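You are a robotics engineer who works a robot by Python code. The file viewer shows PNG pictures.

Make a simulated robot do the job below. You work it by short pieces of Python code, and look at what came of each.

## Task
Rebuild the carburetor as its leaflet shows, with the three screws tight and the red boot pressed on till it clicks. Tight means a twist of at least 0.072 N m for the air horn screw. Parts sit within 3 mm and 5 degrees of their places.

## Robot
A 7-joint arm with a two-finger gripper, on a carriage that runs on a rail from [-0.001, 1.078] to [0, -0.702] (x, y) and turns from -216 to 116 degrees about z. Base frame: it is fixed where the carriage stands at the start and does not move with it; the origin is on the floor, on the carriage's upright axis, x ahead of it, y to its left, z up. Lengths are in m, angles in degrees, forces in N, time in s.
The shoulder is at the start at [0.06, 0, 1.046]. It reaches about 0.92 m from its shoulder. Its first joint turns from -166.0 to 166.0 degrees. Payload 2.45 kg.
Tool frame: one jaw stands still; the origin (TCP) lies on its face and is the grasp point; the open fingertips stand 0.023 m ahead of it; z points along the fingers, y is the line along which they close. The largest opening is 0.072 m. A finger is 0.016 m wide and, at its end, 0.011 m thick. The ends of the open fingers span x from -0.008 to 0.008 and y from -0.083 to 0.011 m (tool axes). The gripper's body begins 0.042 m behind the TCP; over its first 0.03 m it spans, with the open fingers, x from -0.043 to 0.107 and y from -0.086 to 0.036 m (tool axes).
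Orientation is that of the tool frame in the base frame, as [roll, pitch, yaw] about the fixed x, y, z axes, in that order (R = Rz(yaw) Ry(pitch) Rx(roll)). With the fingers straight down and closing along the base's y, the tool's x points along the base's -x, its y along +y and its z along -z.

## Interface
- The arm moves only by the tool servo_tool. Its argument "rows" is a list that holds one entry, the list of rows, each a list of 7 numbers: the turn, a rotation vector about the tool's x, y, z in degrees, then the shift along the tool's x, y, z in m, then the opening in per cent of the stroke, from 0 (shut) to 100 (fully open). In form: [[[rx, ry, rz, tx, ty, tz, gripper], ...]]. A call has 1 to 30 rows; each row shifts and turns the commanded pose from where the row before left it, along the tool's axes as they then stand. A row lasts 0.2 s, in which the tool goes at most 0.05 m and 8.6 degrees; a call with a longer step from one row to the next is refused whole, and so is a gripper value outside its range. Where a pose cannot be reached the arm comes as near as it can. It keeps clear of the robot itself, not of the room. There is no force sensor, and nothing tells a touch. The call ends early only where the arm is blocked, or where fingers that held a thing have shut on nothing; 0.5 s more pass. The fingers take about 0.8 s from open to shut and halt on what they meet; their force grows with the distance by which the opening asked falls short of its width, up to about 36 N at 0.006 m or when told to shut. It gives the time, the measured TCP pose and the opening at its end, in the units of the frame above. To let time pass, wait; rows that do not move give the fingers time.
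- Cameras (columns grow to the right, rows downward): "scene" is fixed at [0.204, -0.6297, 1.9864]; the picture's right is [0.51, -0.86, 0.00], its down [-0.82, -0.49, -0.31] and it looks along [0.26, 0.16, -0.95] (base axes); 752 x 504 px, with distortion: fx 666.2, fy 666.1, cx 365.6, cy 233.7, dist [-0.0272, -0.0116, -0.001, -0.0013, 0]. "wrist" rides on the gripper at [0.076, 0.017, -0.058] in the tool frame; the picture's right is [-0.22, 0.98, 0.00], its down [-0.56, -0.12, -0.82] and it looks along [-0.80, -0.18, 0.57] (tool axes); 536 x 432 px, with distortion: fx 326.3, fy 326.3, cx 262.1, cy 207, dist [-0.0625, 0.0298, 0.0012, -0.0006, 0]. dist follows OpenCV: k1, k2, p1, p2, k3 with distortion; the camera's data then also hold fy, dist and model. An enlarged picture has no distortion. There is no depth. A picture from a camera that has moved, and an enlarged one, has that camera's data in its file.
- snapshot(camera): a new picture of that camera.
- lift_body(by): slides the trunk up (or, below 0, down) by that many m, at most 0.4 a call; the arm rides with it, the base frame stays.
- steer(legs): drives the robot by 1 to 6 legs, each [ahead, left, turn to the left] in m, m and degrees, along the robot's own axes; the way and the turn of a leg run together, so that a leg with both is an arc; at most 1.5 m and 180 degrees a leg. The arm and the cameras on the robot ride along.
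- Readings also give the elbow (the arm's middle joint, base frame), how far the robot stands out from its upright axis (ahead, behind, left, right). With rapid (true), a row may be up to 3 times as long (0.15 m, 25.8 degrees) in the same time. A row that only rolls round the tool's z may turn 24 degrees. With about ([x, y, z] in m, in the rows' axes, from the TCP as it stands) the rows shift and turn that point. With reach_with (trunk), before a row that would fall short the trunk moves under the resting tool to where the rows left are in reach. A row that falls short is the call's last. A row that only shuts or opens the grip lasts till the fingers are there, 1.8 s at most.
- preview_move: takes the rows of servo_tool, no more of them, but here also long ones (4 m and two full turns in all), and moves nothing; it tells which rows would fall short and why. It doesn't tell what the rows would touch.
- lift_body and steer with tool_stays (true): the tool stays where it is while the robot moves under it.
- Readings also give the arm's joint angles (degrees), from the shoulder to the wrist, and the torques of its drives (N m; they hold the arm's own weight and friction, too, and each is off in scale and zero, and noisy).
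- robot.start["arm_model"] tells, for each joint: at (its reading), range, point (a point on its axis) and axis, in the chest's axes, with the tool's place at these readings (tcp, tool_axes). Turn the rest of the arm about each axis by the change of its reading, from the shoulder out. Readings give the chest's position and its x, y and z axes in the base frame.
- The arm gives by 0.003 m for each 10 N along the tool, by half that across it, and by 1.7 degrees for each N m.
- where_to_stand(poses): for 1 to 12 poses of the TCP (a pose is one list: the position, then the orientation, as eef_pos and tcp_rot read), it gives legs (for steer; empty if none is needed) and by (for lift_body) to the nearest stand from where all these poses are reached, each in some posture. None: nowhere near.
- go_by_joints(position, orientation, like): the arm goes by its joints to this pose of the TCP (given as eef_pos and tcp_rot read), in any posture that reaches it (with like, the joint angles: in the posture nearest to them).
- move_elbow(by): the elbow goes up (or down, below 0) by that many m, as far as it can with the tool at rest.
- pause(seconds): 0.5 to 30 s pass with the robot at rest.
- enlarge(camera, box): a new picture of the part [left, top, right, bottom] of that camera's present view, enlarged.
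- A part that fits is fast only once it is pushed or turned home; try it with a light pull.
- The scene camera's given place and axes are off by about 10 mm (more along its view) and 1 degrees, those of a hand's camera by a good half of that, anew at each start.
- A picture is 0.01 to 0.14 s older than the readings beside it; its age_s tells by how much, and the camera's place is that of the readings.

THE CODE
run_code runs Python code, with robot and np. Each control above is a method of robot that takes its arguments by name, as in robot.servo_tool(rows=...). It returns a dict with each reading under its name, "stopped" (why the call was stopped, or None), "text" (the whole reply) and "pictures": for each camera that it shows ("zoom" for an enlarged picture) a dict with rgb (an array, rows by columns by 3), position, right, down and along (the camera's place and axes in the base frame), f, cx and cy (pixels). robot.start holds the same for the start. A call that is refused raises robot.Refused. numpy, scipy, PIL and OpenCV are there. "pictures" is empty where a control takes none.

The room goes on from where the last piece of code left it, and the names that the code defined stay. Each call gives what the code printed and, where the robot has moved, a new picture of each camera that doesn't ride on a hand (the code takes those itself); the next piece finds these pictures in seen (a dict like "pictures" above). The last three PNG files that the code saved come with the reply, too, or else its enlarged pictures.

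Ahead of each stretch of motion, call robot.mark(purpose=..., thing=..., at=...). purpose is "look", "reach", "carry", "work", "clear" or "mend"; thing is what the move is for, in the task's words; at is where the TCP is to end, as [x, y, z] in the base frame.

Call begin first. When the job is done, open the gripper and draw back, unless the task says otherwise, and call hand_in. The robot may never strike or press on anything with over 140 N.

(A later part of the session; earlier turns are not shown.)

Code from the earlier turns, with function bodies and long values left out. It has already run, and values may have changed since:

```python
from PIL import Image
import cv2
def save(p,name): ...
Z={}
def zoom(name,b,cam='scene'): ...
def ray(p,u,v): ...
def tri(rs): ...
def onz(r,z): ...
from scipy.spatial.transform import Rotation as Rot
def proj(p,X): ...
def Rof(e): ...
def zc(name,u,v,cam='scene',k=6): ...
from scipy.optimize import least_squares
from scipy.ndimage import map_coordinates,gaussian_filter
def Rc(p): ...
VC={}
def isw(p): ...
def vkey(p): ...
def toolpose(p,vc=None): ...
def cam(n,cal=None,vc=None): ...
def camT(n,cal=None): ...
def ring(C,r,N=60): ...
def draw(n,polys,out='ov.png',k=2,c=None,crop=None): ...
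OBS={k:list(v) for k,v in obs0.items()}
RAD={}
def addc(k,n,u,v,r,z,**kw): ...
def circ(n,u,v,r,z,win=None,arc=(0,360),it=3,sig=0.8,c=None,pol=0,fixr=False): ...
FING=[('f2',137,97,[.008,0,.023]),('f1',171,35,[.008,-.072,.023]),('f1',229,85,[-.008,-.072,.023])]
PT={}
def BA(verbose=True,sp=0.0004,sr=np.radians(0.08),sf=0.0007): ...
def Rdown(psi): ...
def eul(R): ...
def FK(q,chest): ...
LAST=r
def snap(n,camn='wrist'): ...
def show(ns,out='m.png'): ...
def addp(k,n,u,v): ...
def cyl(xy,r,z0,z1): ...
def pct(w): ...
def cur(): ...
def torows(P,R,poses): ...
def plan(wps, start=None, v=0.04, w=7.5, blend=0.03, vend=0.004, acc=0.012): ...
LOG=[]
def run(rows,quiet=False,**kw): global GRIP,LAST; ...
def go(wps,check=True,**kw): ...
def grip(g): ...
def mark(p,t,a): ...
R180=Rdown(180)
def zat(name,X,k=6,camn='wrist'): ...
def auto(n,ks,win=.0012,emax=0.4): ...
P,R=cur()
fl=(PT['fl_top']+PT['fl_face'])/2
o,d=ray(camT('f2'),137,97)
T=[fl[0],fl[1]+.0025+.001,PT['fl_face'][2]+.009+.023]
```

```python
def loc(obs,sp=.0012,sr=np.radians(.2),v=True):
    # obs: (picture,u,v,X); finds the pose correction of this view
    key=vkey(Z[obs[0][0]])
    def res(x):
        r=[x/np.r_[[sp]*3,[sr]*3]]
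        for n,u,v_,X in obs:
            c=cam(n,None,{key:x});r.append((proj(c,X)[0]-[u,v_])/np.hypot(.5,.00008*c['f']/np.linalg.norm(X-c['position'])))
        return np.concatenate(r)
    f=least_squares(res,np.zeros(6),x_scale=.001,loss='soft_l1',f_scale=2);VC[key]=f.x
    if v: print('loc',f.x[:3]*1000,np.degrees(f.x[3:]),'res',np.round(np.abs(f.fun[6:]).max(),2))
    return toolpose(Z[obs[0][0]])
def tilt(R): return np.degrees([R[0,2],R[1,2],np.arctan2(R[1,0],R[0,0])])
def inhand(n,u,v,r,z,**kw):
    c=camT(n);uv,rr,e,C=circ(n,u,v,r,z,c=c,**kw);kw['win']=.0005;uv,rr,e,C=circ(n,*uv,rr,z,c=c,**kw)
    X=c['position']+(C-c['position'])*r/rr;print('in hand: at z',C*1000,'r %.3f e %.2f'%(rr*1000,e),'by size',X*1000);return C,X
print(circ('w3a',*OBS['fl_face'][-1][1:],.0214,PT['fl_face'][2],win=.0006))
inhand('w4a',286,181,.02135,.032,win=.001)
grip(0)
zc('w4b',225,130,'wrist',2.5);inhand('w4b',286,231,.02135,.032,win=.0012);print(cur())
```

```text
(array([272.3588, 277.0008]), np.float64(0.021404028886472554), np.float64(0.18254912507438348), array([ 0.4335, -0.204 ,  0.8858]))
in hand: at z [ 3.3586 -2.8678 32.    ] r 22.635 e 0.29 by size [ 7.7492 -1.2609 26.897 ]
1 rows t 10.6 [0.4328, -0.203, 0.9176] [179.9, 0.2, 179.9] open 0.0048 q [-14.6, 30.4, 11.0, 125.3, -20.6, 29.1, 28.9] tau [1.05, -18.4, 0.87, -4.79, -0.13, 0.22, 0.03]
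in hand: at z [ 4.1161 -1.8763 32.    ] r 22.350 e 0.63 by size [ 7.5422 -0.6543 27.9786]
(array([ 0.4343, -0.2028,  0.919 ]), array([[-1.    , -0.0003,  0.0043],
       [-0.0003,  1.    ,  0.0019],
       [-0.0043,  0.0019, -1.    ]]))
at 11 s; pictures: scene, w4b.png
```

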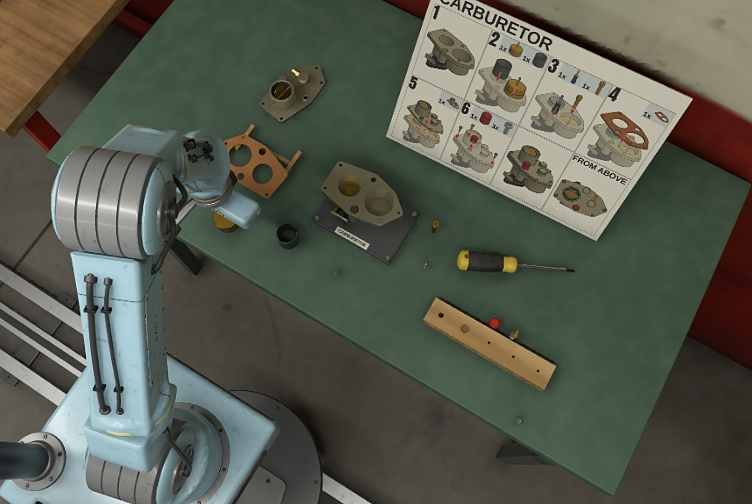

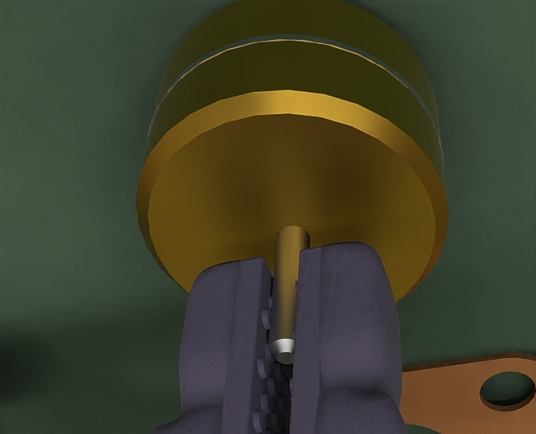

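```python
inhand('w4a',287,195,.0214,.032,win=.0012);C,X=inhand('w4b',293,242,.0214,.032,win=.0012)
DECK=PT['b_bowl'][2]
T=np.r_[PT['b_bowl'][:2],DECK+.028+.008]-R180@X
mark('carry','float',T-[0,0,.044])
P,R=cur()
go([([P[0]+.005,P[1]-.005,T[2]-.02],R180,None),(T+[-.04,.07,.02],R180,None),(T+[0,0,.012],R180,None),(T,R180,None)],blend=.05)
snap('W5');zc('w5a',225,130,'wrist',2.5);print(cur())
```

```text
in hand: at z [ 1.6016 -3.4885 32.    ] r 21.142 e 0.27 by size [ 0.6361 -3.8416 33.0972]
in hand: at z [ 2.0045 -2.4552 32.    ] r 21.156 e 0.30 by size [ 1.0969 -2.7769 33.0367]
12 rows t 13.6 [0.5614, -0.4366, 1.0363] [179.9, 0.3, 179.9] open 0.0048 q [14.7, 28.7, 9.3, 99.3, -22.0, 61.1, -19.5] tau [0.65, -21.2, 0.55, -7.74, -0.21, 0.14, 0.05]
(array([ 0.5643, -0.4351,  1.0359]), array([[-1.    ,  0.0003,  0.0041],
       [ 0.0004,  1.    ,  0.0011],
       [-0.0041,  0.0011, -1.    ]]))
at 14 s; pictures: scene, W5.png, w5a.png
```

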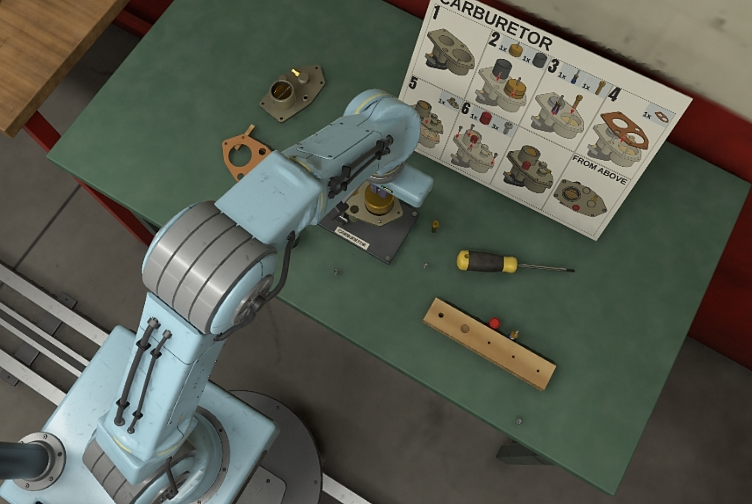

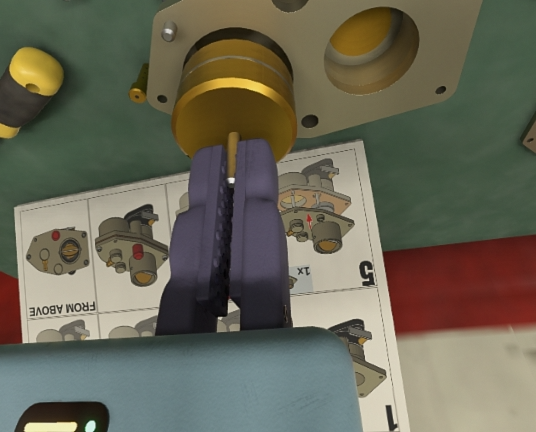

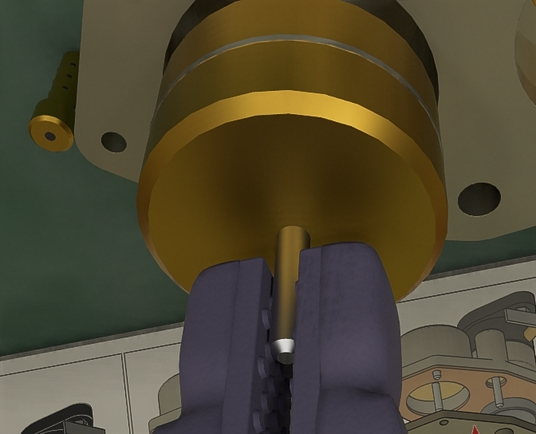

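```python
NV=[0]
def fix(ks,k=5,win=.0015,add=False,v=True):
    # enlarge each known hole, fit it and localise the hand
    obs=[]
    for key in ks:
        NV[0]+=1;n='v%d'%NV[0]
        p=robot.snapshot(camera='wrist')['pictures']['wrist'];u,v_=proj(cam(p),PT[key])[0]
        if not(5<u<531 and 5<v_<427): print(key,'out of view');continue
        kk=k if RAD[key]<.01 else 3;hw,hh=268/kk,216/kk;u=min(max(u,hw),536-hw);v_=min(max(v_,hh),432-hh)
        Z[n]=robot.enlarge(camera='wrist',box=[int(round(x)) for x in (u-hw,v_-hh,u+hw,v_+hh)])['pictures']['zoom']
        c=cam(n);img=gaussian_filter(c['rgb'].astype(float),(1.5,1.5,0));gy,gx=np.gradient(img,axis=(0,1));gm=np.sqrt((gx**2+gy**2).sum(2))**.5
        rg=ring(PT[key],RAD[key],40);w=.0035 if not obs else .0015;best=(-1,None)
        for dx in np.arange(-w,w,.00015):
            for dy in np.arange(-w,w,.00015):
                uv=proj(c,rg+[dx,dy,0]);s_=map_coordinates(gm,[uv[:,1],uv[:,0]],order=1).mean()
                if s_>best[0]: best=(s_,[dx,dy,0])
        uv,rr,e,C=circ(n,*proj(c,PT[key]+best[1])[0],RAD[key],PT[key][2],win=.0004)
        ok=e<0.6 and abs(rr/RAD[key]-1)<.04
        if v or not ok: print(key,'r %.5f e %.2f'%(rr,e),np.round((C-PT[key])*1000,2),'' if ok else 'REJ')
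        if ok:
            obs.append((n,*uv,PT[key]));loc(obs,v=False)
            if add: addp(key,n,*uv)
    return loc(obs)
P,R=fix(['b_h3','b_tube','b_h2','b_vent'],add=True)
addp('tube','w5a',50,136)
BA(False,sp=.0012,sr=np.radians(.2));P,R=cur();print(P,tilt(R))
C,X=inhand('w5a',293,242,.0214,.032,win=.0012)
print('float face',P+R@X,'bottom',P+R@(X+[0,0,.028]),'bowl',PT['b_bowl'])
zc('s5',375,200)
print(circ('s5',*proj(cam('s5'),P+R@X)[0],.0214,(P+R@X)[2],win=.0012,arc=(120,300)))
F=P+R@X
draw('s5',[ring(F,.0214),ring(F-[0,0,.026],.0235)],'a.png')
```

```text
b_h3 r 0.00227 e 0.12 [0.15 0.45 0.  ] 
b_tube r 0.00426 e 0.18 [0.17 0.23 0.  ] 
b_h2 r 0.00225 e 0.12 [-0.01 -0.08  0.  ] 
b_vent r 0.01896 e 0.19 [-0.   -0.03  0.  ] 
loc [ 0.0244 -0.571  -0.3107] [-0.0312  0.016   0.0253] res 0.46
cost 44.87544781038227 n 159
  finger 0.0008167260288687735
  finger 0.0005628537594767977
  finger 0.000705046630988911
  finger 0.0005396397132488248
  finger 0.000900454532997636
s [ 12.3769  -0.4952 -13.9055] [ 0.8301 -0.5705  0.1287] +- [3.4873 2.0742 2.1304] [0.1071 0.1858 0.137 ]
w [4.7728 8.3977 0.1178] [-0.3845 -0.0294  0.1235] +- [1.0612 0.8288 1.071 ] [0.1142 0.1314 0.1574]
[ 0.5643 -0.4354  1.0357] [   0.2306    0.052  -179.9896]
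in hand: at z [ 2.017 -2.423 32.   ] r 21.147 e 0.33 by size [ 1.0758 -2.7555 33.0741]
float face [ 0.5634 -0.4381  1.0026] bottom [ 0.5635 -0.4381  0.9746] bowl [ 0.5635 -0.438   0.9682]
(array([400.6232, 216.8752]), np.float64(0.021303712969322812), np.float64(0.11184184583464744), array([ 0.5632, -0.438 ,  1.0026]))
at 14 s; pictures: s5.png, a.png
```

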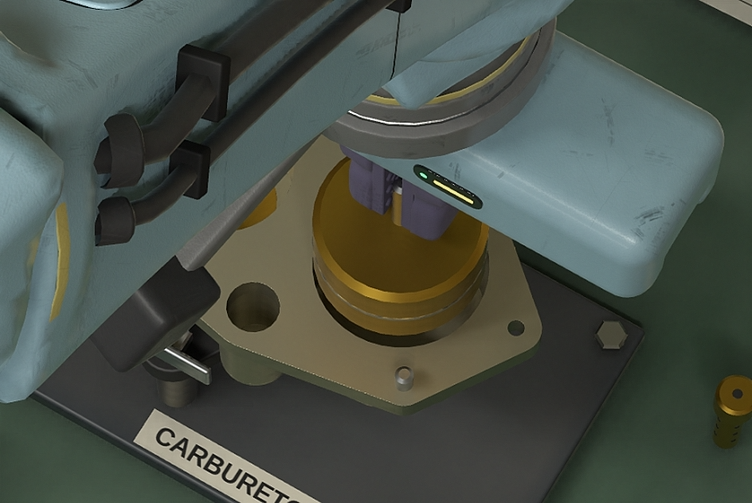

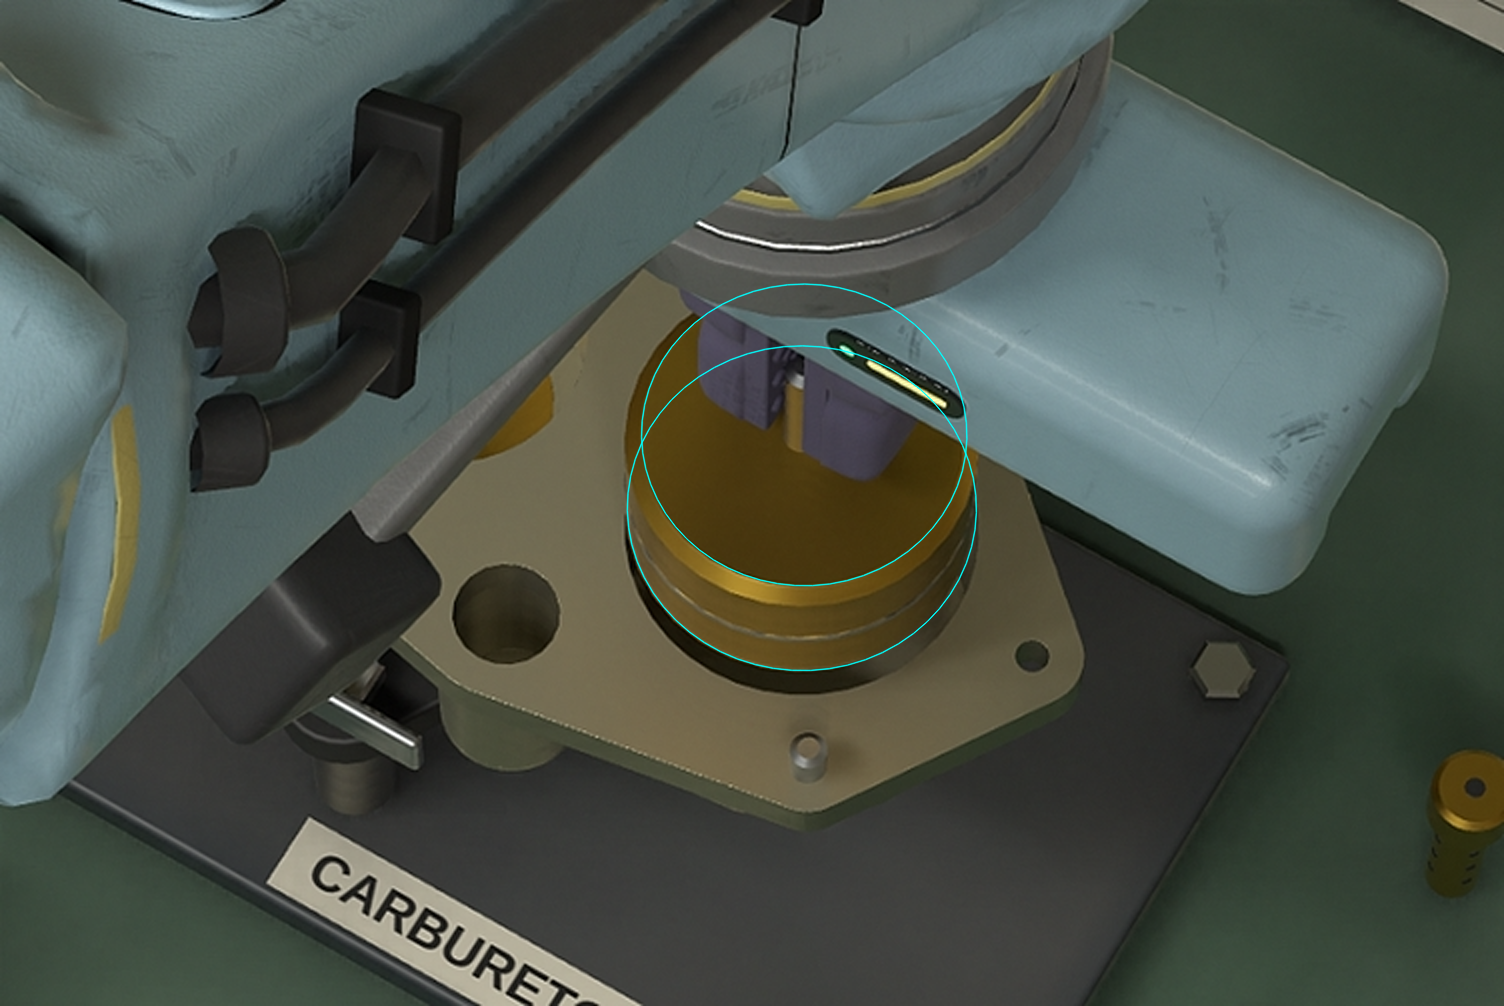

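```python
P,R=cur();T=P+[0.0001,0,-.0422]
mark('carry','float',T)
go([(P+[0.0001,0,-.012],None,None,.004),(T,None,None,.008)],vend=.002)
P,R=fix(['b_h3','b_tube','b_h2','b_vent','b_pump'],add=True);print(P,tilt(R))
zc('w6a',225,130,'wrist',2.5);C,X=inhand('w6a',293,242,.0214,.032,win=.0012);print(P+R@X)
```

```text
8 rows t 15.6 [0.5622, -0.4368, 0.9923] [180.0, 0.4, 180.0] open 0.0048 q [15.6, 32.0, 10.4, 102.2, -21.7, 53.7, -15.8] tau [1.02, -20.5, 0.03, -5.73, -0.36, 0.56, 0.11]
b_h3 r 0.00226 e 0.18 [ 0.32 -0.38  0.  ] 
b_tube r 0.00422 e 0.21 [-0.15 -0.3   0.  ] 
b_h2 r 0.00225 e 0.17 [-0.09 -0.02  0.  ] 
b_vent r 0.01896 e 0.19 [-0.01 -0.06  0.  ] 
b_pump r 0.00724 e 0.32 [-0.02 -0.    0.  ] 
loc [-0.4392  0.5163  0.1837] [ 0.0095  0.0447 -0.0557] res 0.23
[ 0.564  -0.4358  0.9935] [   0.4579    0.1059 -179.851 ]
in hand: at z [ 2.0756 -2.4122 32.    ] r 21.178 e 0.54 by size [ 1.2491 -2.7043 32.944 ]
[ 0.563  -0.4385  0.9606]
at 16 s; pictures: scene, w6a.png
```

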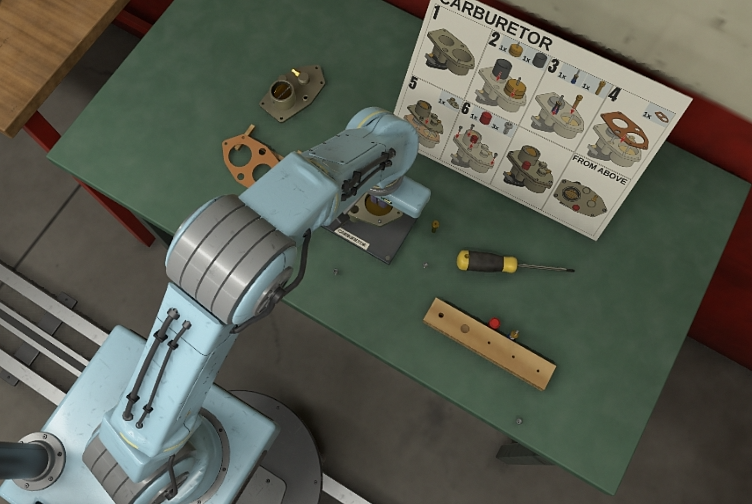

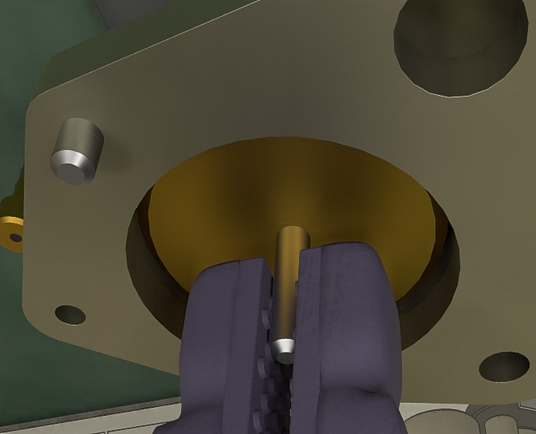

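```python
P,R=cur();mark('clear','float',P+[0,.001,.03])
grip(pct(.014))
V=PT['vent'].copy();T=np.array([V[0],V[1]+.0186+.003,V[2]+.023+.008])
mark('reach','venturi',T-[0,.002,.016])
go([(P+[0,.002,.028],R180,pct(.016)),([.49,-.325,1.015],R180,pct(.052)),(T+[0,0,.03],R180,None),(T,R180,None)],blend=.04)
snap('W7');print(cur());zat('w7a',V-[0,0,.01],3);zc('s7',362,193);
```

```text
1 rows t 16.1 [0.5619, -0.4372, 0.9918] [-179.8, 0.0, 179.9] open 0.014 q [15.4, 32.2, 10.2, 102.0, -22.0, 54.3, -15.7] tau [0.56, -21.01, 0.53, -7.33, -0.27, 0.23, 0.07]
10 rows t 18.4 [0.459, -0.2938, 0.9245] [179.9, 0.0, 179.5] open 0.0518 q [-2.5, 29.5, 9.3, 125.4, -17.9, 30.0, 12.8] tau [1.58, -18.72, 0.27, -4.42, -0.18, 0.15, 0.08]
(array([ 0.4597, -0.2948,  0.9246]), array([[-1.    ,  0.0049, -0.0002],
       [ 0.0049,  1.    ,  0.0027],
       [ 0.0002,  0.0027, -1.    ]]))
at 18 s; pictures: scene, W7.png, w7a.png, s7.png
```

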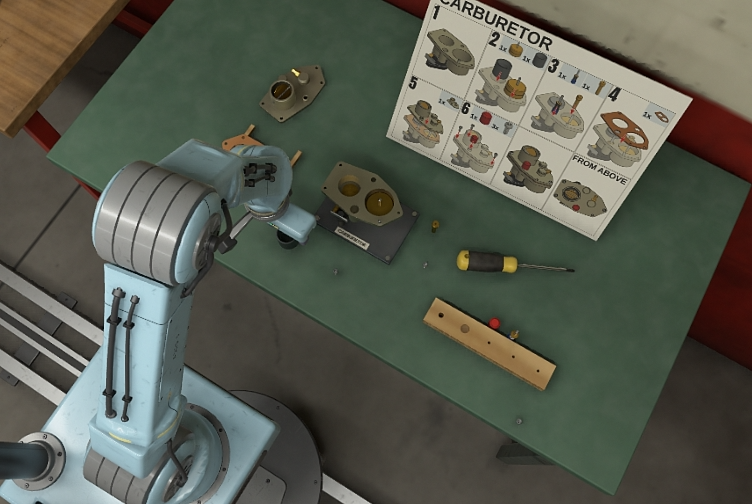

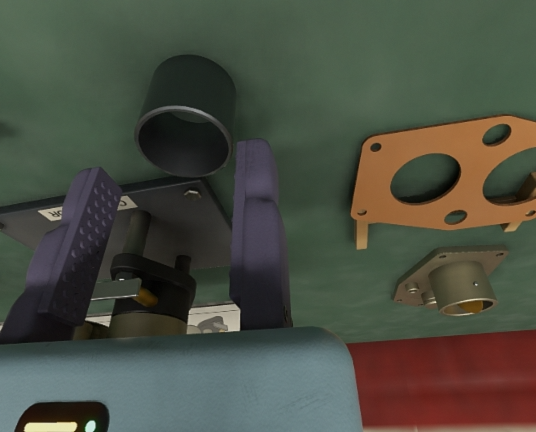

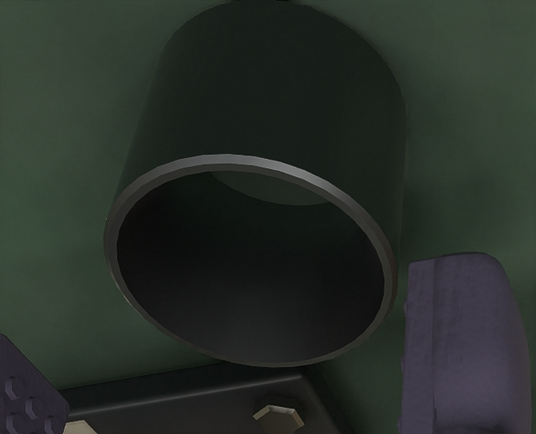

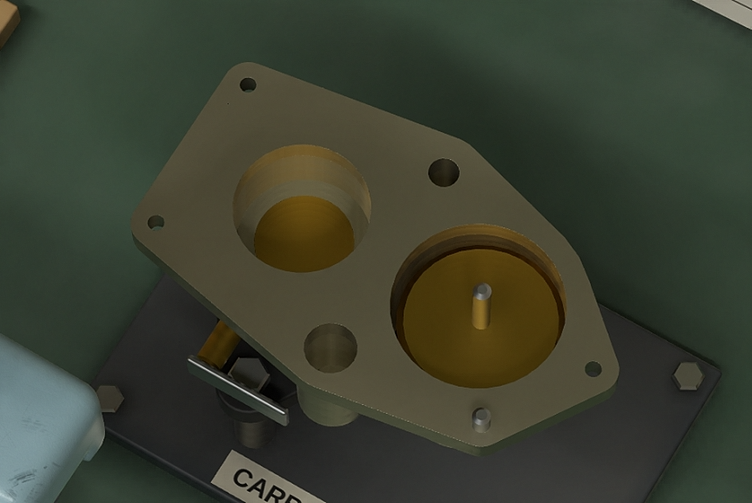

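```python
for n in ['S_fv','w0a','w3b','w7a']:
    uv=proj(cam(n),PT['vent'])[0]
    uv,rr,e,C=circ(n,*uv,.0169,PT['vent'][2],win=.0018,pol=1)
    addc('vent',n,*uv,rr,PT['vent'][2],win=.0005,pol=1)
zc('w7b',445,200,'wrist',2.5)
BA(False,sp=.0012,sr=np.radians(.2));print(PT['vent'],cur())
V=PT['vent'].copy()
for n,u,v in OBS['vent']: print(circ(n,u,v,.0169,V[2],win=.0005,pol=1)[1:])
draw('w7a',[ring(V,.0169),ring(V-[0,0,.0006],.0186),ring(V-[0,0,.0334],.0186)],'a.png')
print(onz(ray(cam('s7'),483,291),.9826))
```

```text
vent S_fv [546.7 293.4] r 0.01697 e 0.07 [ 0.4595 -0.3162  0.8912]
vent w0a [352.5 111.5] r 0.01713 e 0.46 [ 0.4604 -0.3163  0.8912]
vent w3b [137.3 235.7] r 0.01720 e 0.17 [ 0.46   -0.3182  0.8912]
vent w7a [253.1 276.9] r 0.01712 e 0.13 [ 0.4593 -0.318   0.8912]
cost 42.18002239887516 n 171
  finger 0.0008140267837781183
  finger 0.0005674688063577035
  finger 0.0006991702911550319
  finger 0.0005388960182097776
  finger 0.0009002609164145048
s [ 10.9652  -0.5885 -14.4202] [ 0.8257 -0.6443  0.1245] +- [3.1781 2.0312 2.024 ] [0.1039 0.167  0.1264]
w [4.7737 8.3959 0.1201] [-0.3789 -0.026   0.1168] +- [1.0539 0.8249 1.067 ] [0.105  0.1242 0.1455]
[ 0.4591 -0.3168  0.8923] (array([ 0.4603, -0.2941,  0.9248]), array([[-1.    ,  0.0048, -0.    ],
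       [ 0.0048,  1.    ,  0.0028],
       [ 0.    ,  0.0028, -1.    ]]))
(np.float64(0.016953877595735693), np.float64(0.062332441333370986), array([ 0.4592, -0.3168,  0.8923]))
(np.float64(0.017088274380350797), np.float64(0.45674567870506333), array([ 0.4592, -0.3167,  0.8923]))
(np.float64(0.017011470549706153), np.float64(0.18751583504428815), array([ 0.4591, -0.3168,  0.8923]))
(np.float64(0.016944514035328557), np.float64(0.1363883829040809), array([ 0.4591, -0.3168,  0.8923]))
[ 0.5628 -0.4402  0.9826]
at 18 s; pictures: w7b.png, a.png
```

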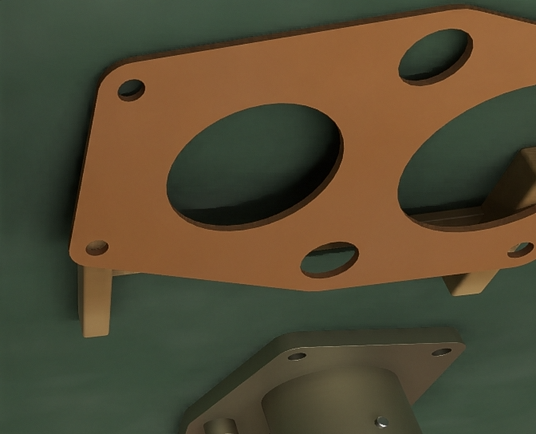

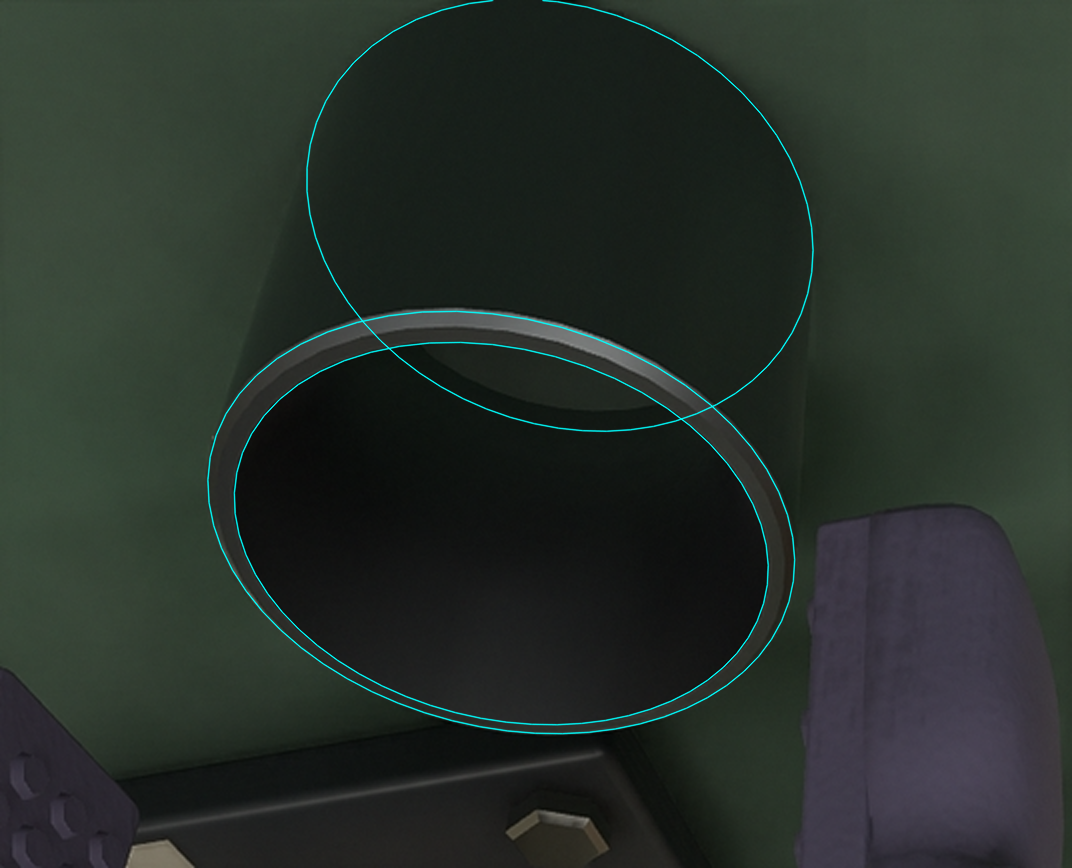

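```python
TAB=0.8583
T=np.array([V[0],V[1]+.0186+.0008,V[2]+.023-.008]);mark('reach','venturi',T)
go([(T+[0,.0012,.009],R180,None,.008),(T,R180,pct(.047),.006)])
grip(pct(.030))
P,R=cur();zc('w8a',190,140,'wrist',2.8);uv=proj(camT('w8a'),[0,-.0186,.015])[0]
uv,rr,e,C=circ('w8a',*uv,.01695,.015,win=.0018,pol=1,c=camT('w8a'))
C,X=inhand('w8a',*uv,.01695,.015,win=.0008,pol=1)
assert .033<LAST['opening']<.039 and np.linalg.norm(X-[0,-.0186,.015])<.004
DECK=PT['b_vent'][2]
T=np.r_[PT['b_vent'][:2],DECK+.034+.006]-R180@X
mark('carry','venturi',T-[0,0,.03])
go([([P[0]+.005,P[1]-.003,T[2]-.01],R180,None),(T+[-.04,.025,.02],R180,None),(T+[0,0,.012],R180,None),(T,R180,None)],blend=.05)
snap('W9');zc('w9a',190,140,'wrist',2.8);C,X=inhand('w9a',*uv,.01695,.015,win=.0008,pol=1)
P,R=fix(['b_h2','b_h3','b_h1'],add=True);print(P,tilt(R));F=P+R@X
print('top',F,'bottom',P+R@(X+[0,0,.034]),'bore',PT['b_vent'])
zc('s9',362,193);draw('s9',[ring(F,.01695),ring(P+R@(X+[0,0,.0334]),.0186)],'a.png',crop=(150,50,500,330))
```

```text
3 rows t 19.3 [0.4584, -0.2977, 0.908] [179.9, 0.0, 179.8] open 0.047 q [-2.7, 31.6, 8.5, 126.0, -17.9, 26.7, 13.6] tau [0.43, -19.29, 0.15, -4.42, -0.05, 0.15, 0.08]
1 rows t 20.4 [0.4581, -0.2977, 0.9082] [179.9, 0.0, 179.8] open 0.0364 q [-2.7, 31.6, 8.5, 126.0, -17.8, 26.6, 13.6] tau [0.85, -18.81, 0.69, -4.6, -0.09, 0.18, 0.04]
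in hand: at z [  1.1555 -19.217   15.    ] r 17.331 e 1.08 by size [  2.9046 -18.2369  13.3989]
STOPPED time: 21.7
eef_pos: [0.4788, -0.3111, 1.0101]
tcp_rot: [179.9, 0.1, 179.7]
opening: 0.03
joint angles: [2.1, 21.4, 11.8, 118.2, -18.9, 47.7, 1.5]
joint torques: [0.34, -16.99, 0.67, -6.31, -0.13, 0.1, 0.09]
elbow: [0.2447, -0.3643, 1.4137]
joints allow a turn about the tool's z of: [310.0, -210.0]
trunk travel left (down, up): [-0.53, 0.06]
robot x, y, heading: [-0.0009, -0.3704, -0.4]
stands out: [0.537, 0.228, 1.653, 0.547]
chest position: [0.0001, -0.3655, 1.0484]
chest axes: [[1.0, 0.0, -0.0002], [0.0, 1.0, 0.0001], [0.0002, -0.0001, 1.0]]
stopped in row 5: the held thing left the tool; the commanded pose is now the measured one
Traceback (most recent call last):
  File "code29", line 13, in <module>
    go([([P[0]+.005,P[1]-.003,T[2]-.01],R180,None),(T+[-.04,.025,.02],R180,None),(T+[0,0,.012],R180,None),(T,R180,None)],blend=.05)
    ~~^^^^^^^^^^^^^^^^^^^^^^^^^^^^^^^^^^^^^^^^^^^^^^^^^^^^^^^^^^^^^^^^^^^^^^^^^^^^^^^^^^^^^^^^^^^^^^^^^^^^^^^^^^^^^^^^^^^^^^^^^^^^^
  File "code17", line 49, in go
    return run(rows)
  File "code17", line 41, in run
    if r['stopped']: print('STOPPED',r['text']);raise RuntimeError('stopped')
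                                                ^^^^^^^^^^^^^^^^^^^^^^^^^^^^^
RuntimeError: stopped
at 22 s; pictures: scene, w8a.png
```

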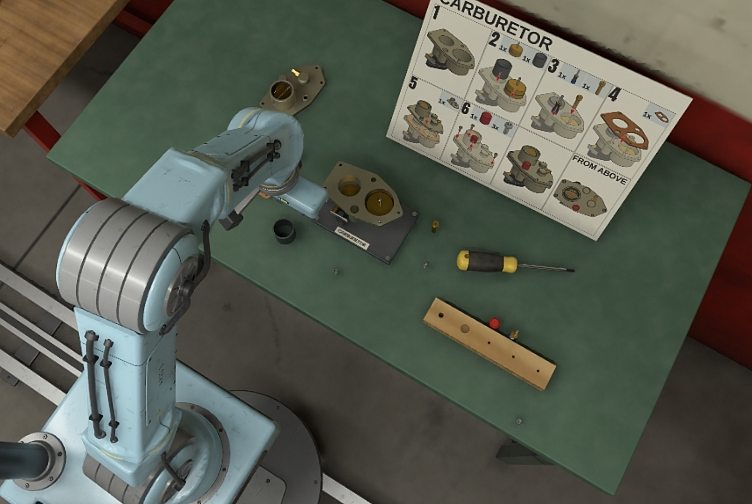

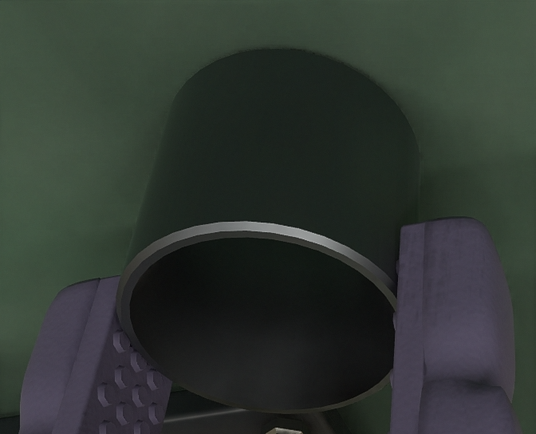

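```python
def edges(c,C,Rm,r,win,arc=(0,360),pol=0,N=100,sig=.8):
    img=np.stack([gaussian_filter(c['rgb'][...,i].astype(float),sig) for i in range(3)],-1)
    px=np.linalg.norm(C-c['position'])/c['f'];a=np.radians(np.linspace(*arc,N,endpoint=False));e=np.c_[np.cos(a),np.sin(a),0*a]@Rm.T
    t=np.arange(-win,win,px/4)+r;P=C+e[:,None,:]*t[None,:,None];uv=proj(c,P.reshape(-1,3))
    I=np.stack([map_coordinates(img[...,i],[uv[:,1],uv[:,0]],order=3,mode='nearest').reshape(N,-1) for i in range(3)],-1)
    G=np.gradient(I,axis=1);g=np.linalg.norm(G,axis=2) if pol==0 else pol*G.sum(2)
    j=g[:,1:-1].argmax(1)+1;ii=np.arange(N);g0,g1,g2=g[ii,j-1],g[ii,j],g[ii,j+1]
    d=np.clip(0.5*(g0-g2)/(g0-2*g1+g2-1e-12),-1,1);return P[ii,j]+e*(d*px/4)[:,None]-c['position'],px
def circ5(c,C,r,win,pol=0,arc=(0,360)):
    x=np.r_[C,0,0]
    for it in range(5):
        Rm=Rot.from_rotvec([x[3],x[4],0]).as_matrix();D,px=edges(c,x[:3],Rm,r,win,arc,pol)
        def res(x):
            nn=Rot.from_rotvec([x[3],x[4],0]).as_matrix()[:,2];t=((x[:3]-c['position'])@nn)/(D@nn)
            return (np.linalg.norm(c['position']+D*t[:,None]-x[:3],axis=1)-r)/px
        f=least_squares(res,x,loss='cauchy',f_scale=1,x_scale=[px]*3+[.01]*2);x=f.x;win=max(win*.7,3*px)
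    return x[:3],Rot.from_rotvec([x[3],x[4],0]).as_matrix()[:,2],np.median(np.abs(f.fun))
print(circ5(camT('w8a'),C,.01695,.0015,1))
print(circ5(cam('w7a'),V,.01695,.001,1))
# nub places on the moving pad (from the picture w3e)
for u,v in [(690,293),(673,312),(714,321),(697,342),(733,349),(678,365),(715,372),(657,390)]:
    o,d=ray(camT('w3e'),u-536+3,v);print((o+d*(-.0244-o[1])/d[1])*1000)
zc('s10',280,232);snap('W10');print(LOG[-1]['time'],LOG[-2]['time'])
Image.fromarray(cv2.resize(np.clip(Z['w8a']['rgb']*1.8,0,255).astype(np.uint8),None,fx=2,fy=2,interpolation=cv2.INTER_CUBIC)).save('a.png')
```

```text
(array([-0.0002, -0.0197,  0.0165]), array([-0.0525, -0.0161,  0.9985]), np.float64(1.2570876599901761))
(array([ 0.4592, -0.3168,  0.8922]), array([-0.001 ,  0.0003,  1.    ]), np.float64(0.10057106285659359))
[  3.4071 -24.4     17.3611]
[  5.3635 -24.4     13.5662]
[ -1.3248 -24.4     17.9717]
[  0.7998 -24.4     13.844 ]
[ -5.5025 -24.4     17.9246]
[  3.0216 -24.4      9.5951]
[ -3.0639 -24.4     13.3769]
[  5.3058 -24.4      5.2842]
21.7 20.4
at 22 s; pictures: s10.png, W10.png, a.png
```

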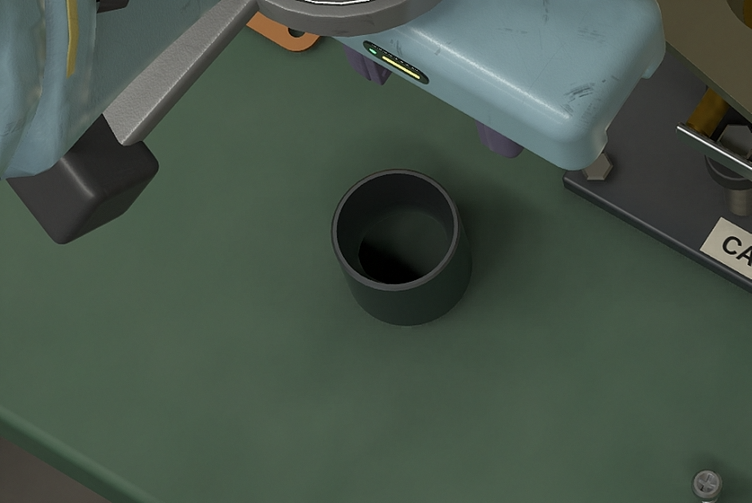

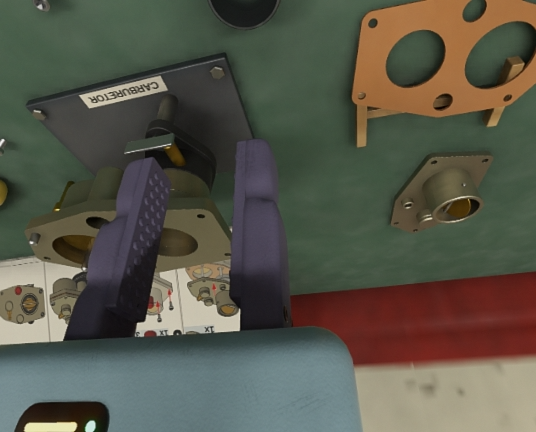

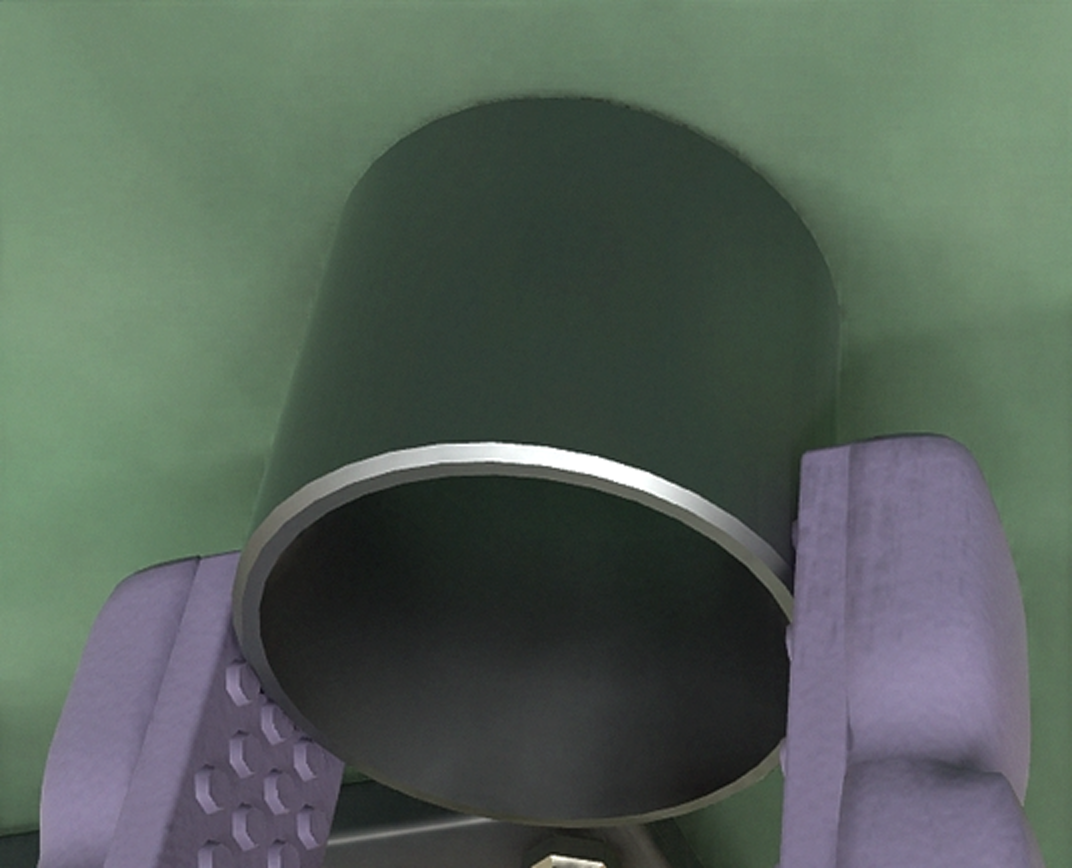

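```python
def fit5(c,uvs,r,C0):
    D=np.array([ray(c,u,v)[1] for u,v in uvs])
    def res(x):
        nn=Rot.from_rotvec([x[3],x[4],0]).as_matrix()[:,2];t=((x[:3]-c['position'])@nn)/(D@nn)
        return (np.linalg.norm(c['position']+D*t[:,None]-x[:3],axis=1)-r)*1e4
    f=least_squares(res,np.r_[C0,0,0],x_scale=[1e-3]*3+[.01]*2);return f.x[:3]*1000,np.degrees(f.x[3:]),np.abs(f.fun).max()/10
pts=np.array([(490,474),(380,493),(300,540),(261,610),(275,680),(330,745),(420,793),(560,818),(680,803),(760,750),(785,620),(700,535),(600,490)])/2-.25
print(fit5(camT('w8a'),pts,.01695,C))
x=fit5(camT('w8a'),pts,.01695,C);Rm=Rot.from_rotvec(np.radians([*x[1],0])).as_matrix()
Z['tmp']=dict(Z['w8a']);Z['tmp']['rgb']=np.clip(Z['w8a']['rgb']*1.8,0,255).astype(np.uint8)
draw('tmp',[ring([0,0,0],.01695)@Rm.T+x[0]/1000,ring([0,0,.0334],.0186)@Rm.T+x[0]/1000],'a.png',c=camT('tmp'))
print(circ('s10',396,229,.01695,V[2],win=.0012,pol=1))
print(toolpose(Z['w8a']))
```

```text
(array([ -0.9793, -19.8743,  16.6517]), array([ 1.8622, -0.4036]), np.float64(0.21476860041187704))
(array([394.9039, 228.0751]), np.float64(0.01694279783659489), np.float64(0.06774518722986808), array([ 0.4637, -0.3068,  0.8923]))
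(array([ 0.4594, -0.2969,  0.9088]), array([[-1.    , -0.0003,  0.0001],
       [-0.0003,  1.    ,  0.0032],
       [-0.0001,  0.0032, -1.    ]]))
at 22 s; pictures: a.png
```

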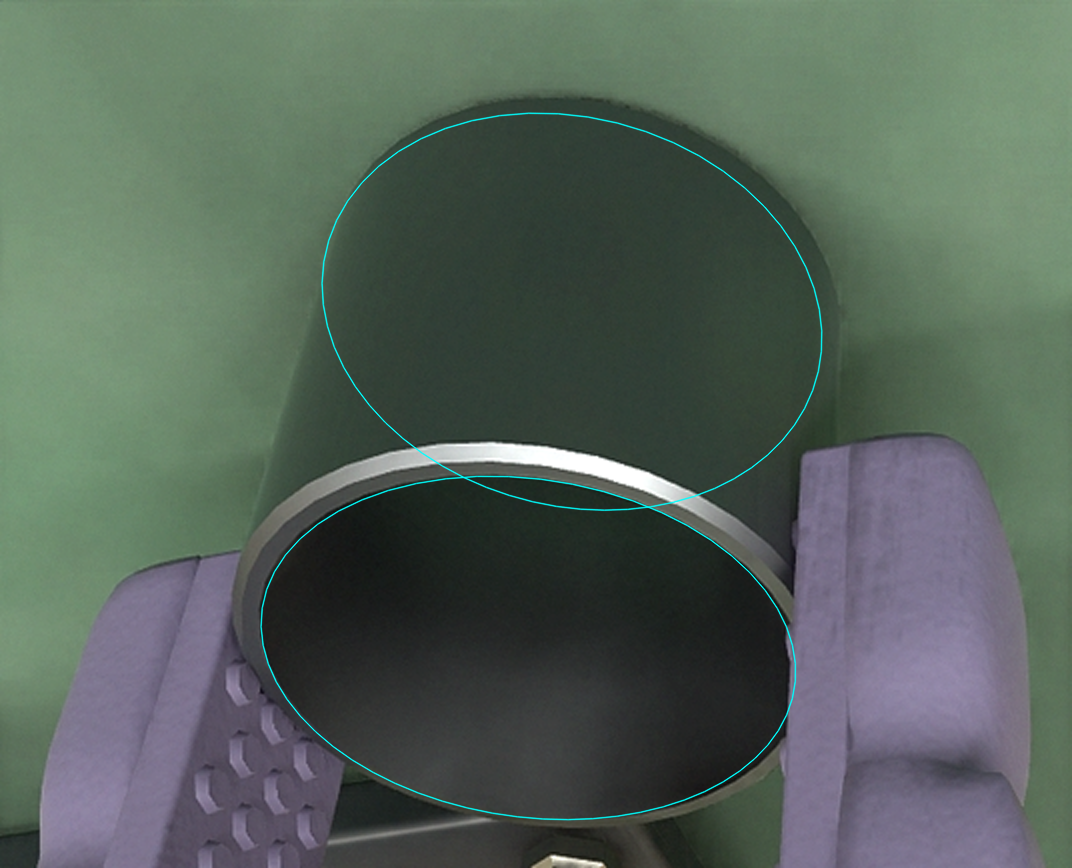

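```python
def fitrev(c,rings,x0,win=.001,it=5,fixtilt=False,verbose=True):
    # body of revolution; rings: (r,h,arc,pol) in its own frame (z along the axis); x: centre, tilt
    x=np.array(x0,float)
    for k in range(it):
        Rm=Rot.from_rotvec([x[3],x[4],0]).as_matrix()
        Ds=[edges(c,x[:3]+Rm[:,2]*h,Rm,r,win,arc,pol,N=max(12,int((arc[1]-arc[0])/4))) for r,h,arc,pol in rings]
        def res(x,sep=False):
            nn=Rot.from_rotvec([x[3],x[4],0]).as_matrix()[:,2];o=[]
            for (r,h,arc,pol),(D,px) in zip(rings,Ds):
                C=x[:3]+nn*h;t=((C-c['position'])@nn)/(D@nn);o.append((np.linalg.norm(c['position']+D*t[:,None]-C,axis=1)-r)/px)
            if sep: return o
            return np.concatenate(o+[(x[3:]-np.array(x0[3:]))*(1e4 if fixtilt else 1)])
        f=least_squares(res,x,loss='soft_l1',f_scale=.7,x_scale=[1e-4]*3+[.01]*2);x=f.x;win=max(win*.7,3*Ds[0][1])
    if verbose: print('fit',x[:3]*1000,np.degrees(x[3:]),[(round(float(np.median(o)),1),round(float(np.median(np.abs(o))),1)) for o in res(x,True)])
    Rm=Rot.from_rotvec([x[3],x[4],0]).as_matrix()
    return x,[ring([0,0,h],r)@Rm.T+x[:3] for r,h,a,p in rings]
VR=[(.01695,0,(-100,60),1),(.0186,.0008,(-90,50),-1),(.0186,.0008,(130,200),0),(.0186,.0332,(-60,80),1)]
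P,R=toolpose(Z['w7a']);fitrev(camT('w7a'),VR[:3],np.r_[R.T@(V-P),0,0])
x,pl=fitrev(camT('w8a'),VR,[0,-.0187,.016,0,0],win=.0015)
draw('tmp',pl,'a.png',c=camT('tmp'))
```

```text
fit [  0.3628 -23.3653  33.241 ] [ 0.5102 -1.0927] [(-0.1, 0.3), (0.3, 0.6), (0.0, 0.2)]
fit [  0.7989 -18.4896  15.5277] [ 1.5365 -0.1791] [(1.1, 1.5), (-0.5, 1.7), (-1.0, 2.0), (-0.5, 0.9)]
at 22 s; pictures: a.png
```

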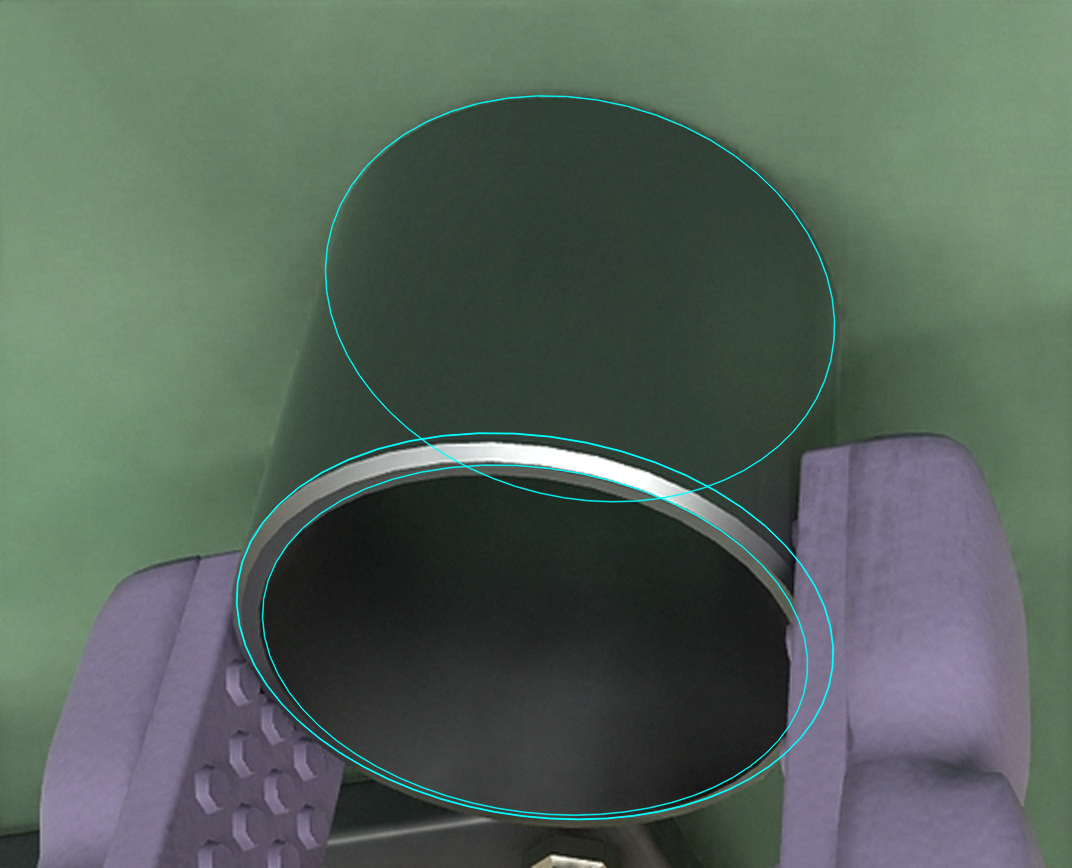

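```python
c=camT('w8a')
x,pl=fitrev(c,VR[:3],[-.0005,-.0195,.016,0,0],win=.0008)
uv,rr,e,Cb=circ('w8a',*proj(c,[.001,-.0194,.0487])[0],.0186,.0487,win=.001,arc=(-70,80),c=c,pol=1);print(rr,e,Cb,c['position']+(Cb-c['position'])*.0186/rr)
draw('tmp',pl+[ring(Cb,rr)],'a.png',c=camT('tmp'))
Z['tmp2']=dict(Z['w7a']);Z['tmp2']['rgb']=np.clip(Z['w7a']['rgb']*1.8,0,255).astype(np.uint8)
draw('tmp2',[ring(V-[0,0,.0332],.0186)],'b.png')
Z['tmp3']=dict(Z['W7']);Z['tmp3']['rgb']=np.clip(Z['W7']['rgb']*1.8,0,255).astype(np.uint8)
draw('tmp3',[ring(V-[0,0,.0332],.0186),ring(V,.01695)],'c.png',k=5,crop=(110,35,270,190))
```

```text
fit [ -1.3648 -20.3811  17.3467] [ 1.438  -0.5631] [(-0.2, 0.3), (0.4, 0.7), (0.1, 0.5)]
0.01859010237970247 0.3088752532312484 [ 0.0007 -0.0189  0.0487] [ 0.0006 -0.019   0.0488]
at 22 s; pictures: a.png, b.png, c.png
```

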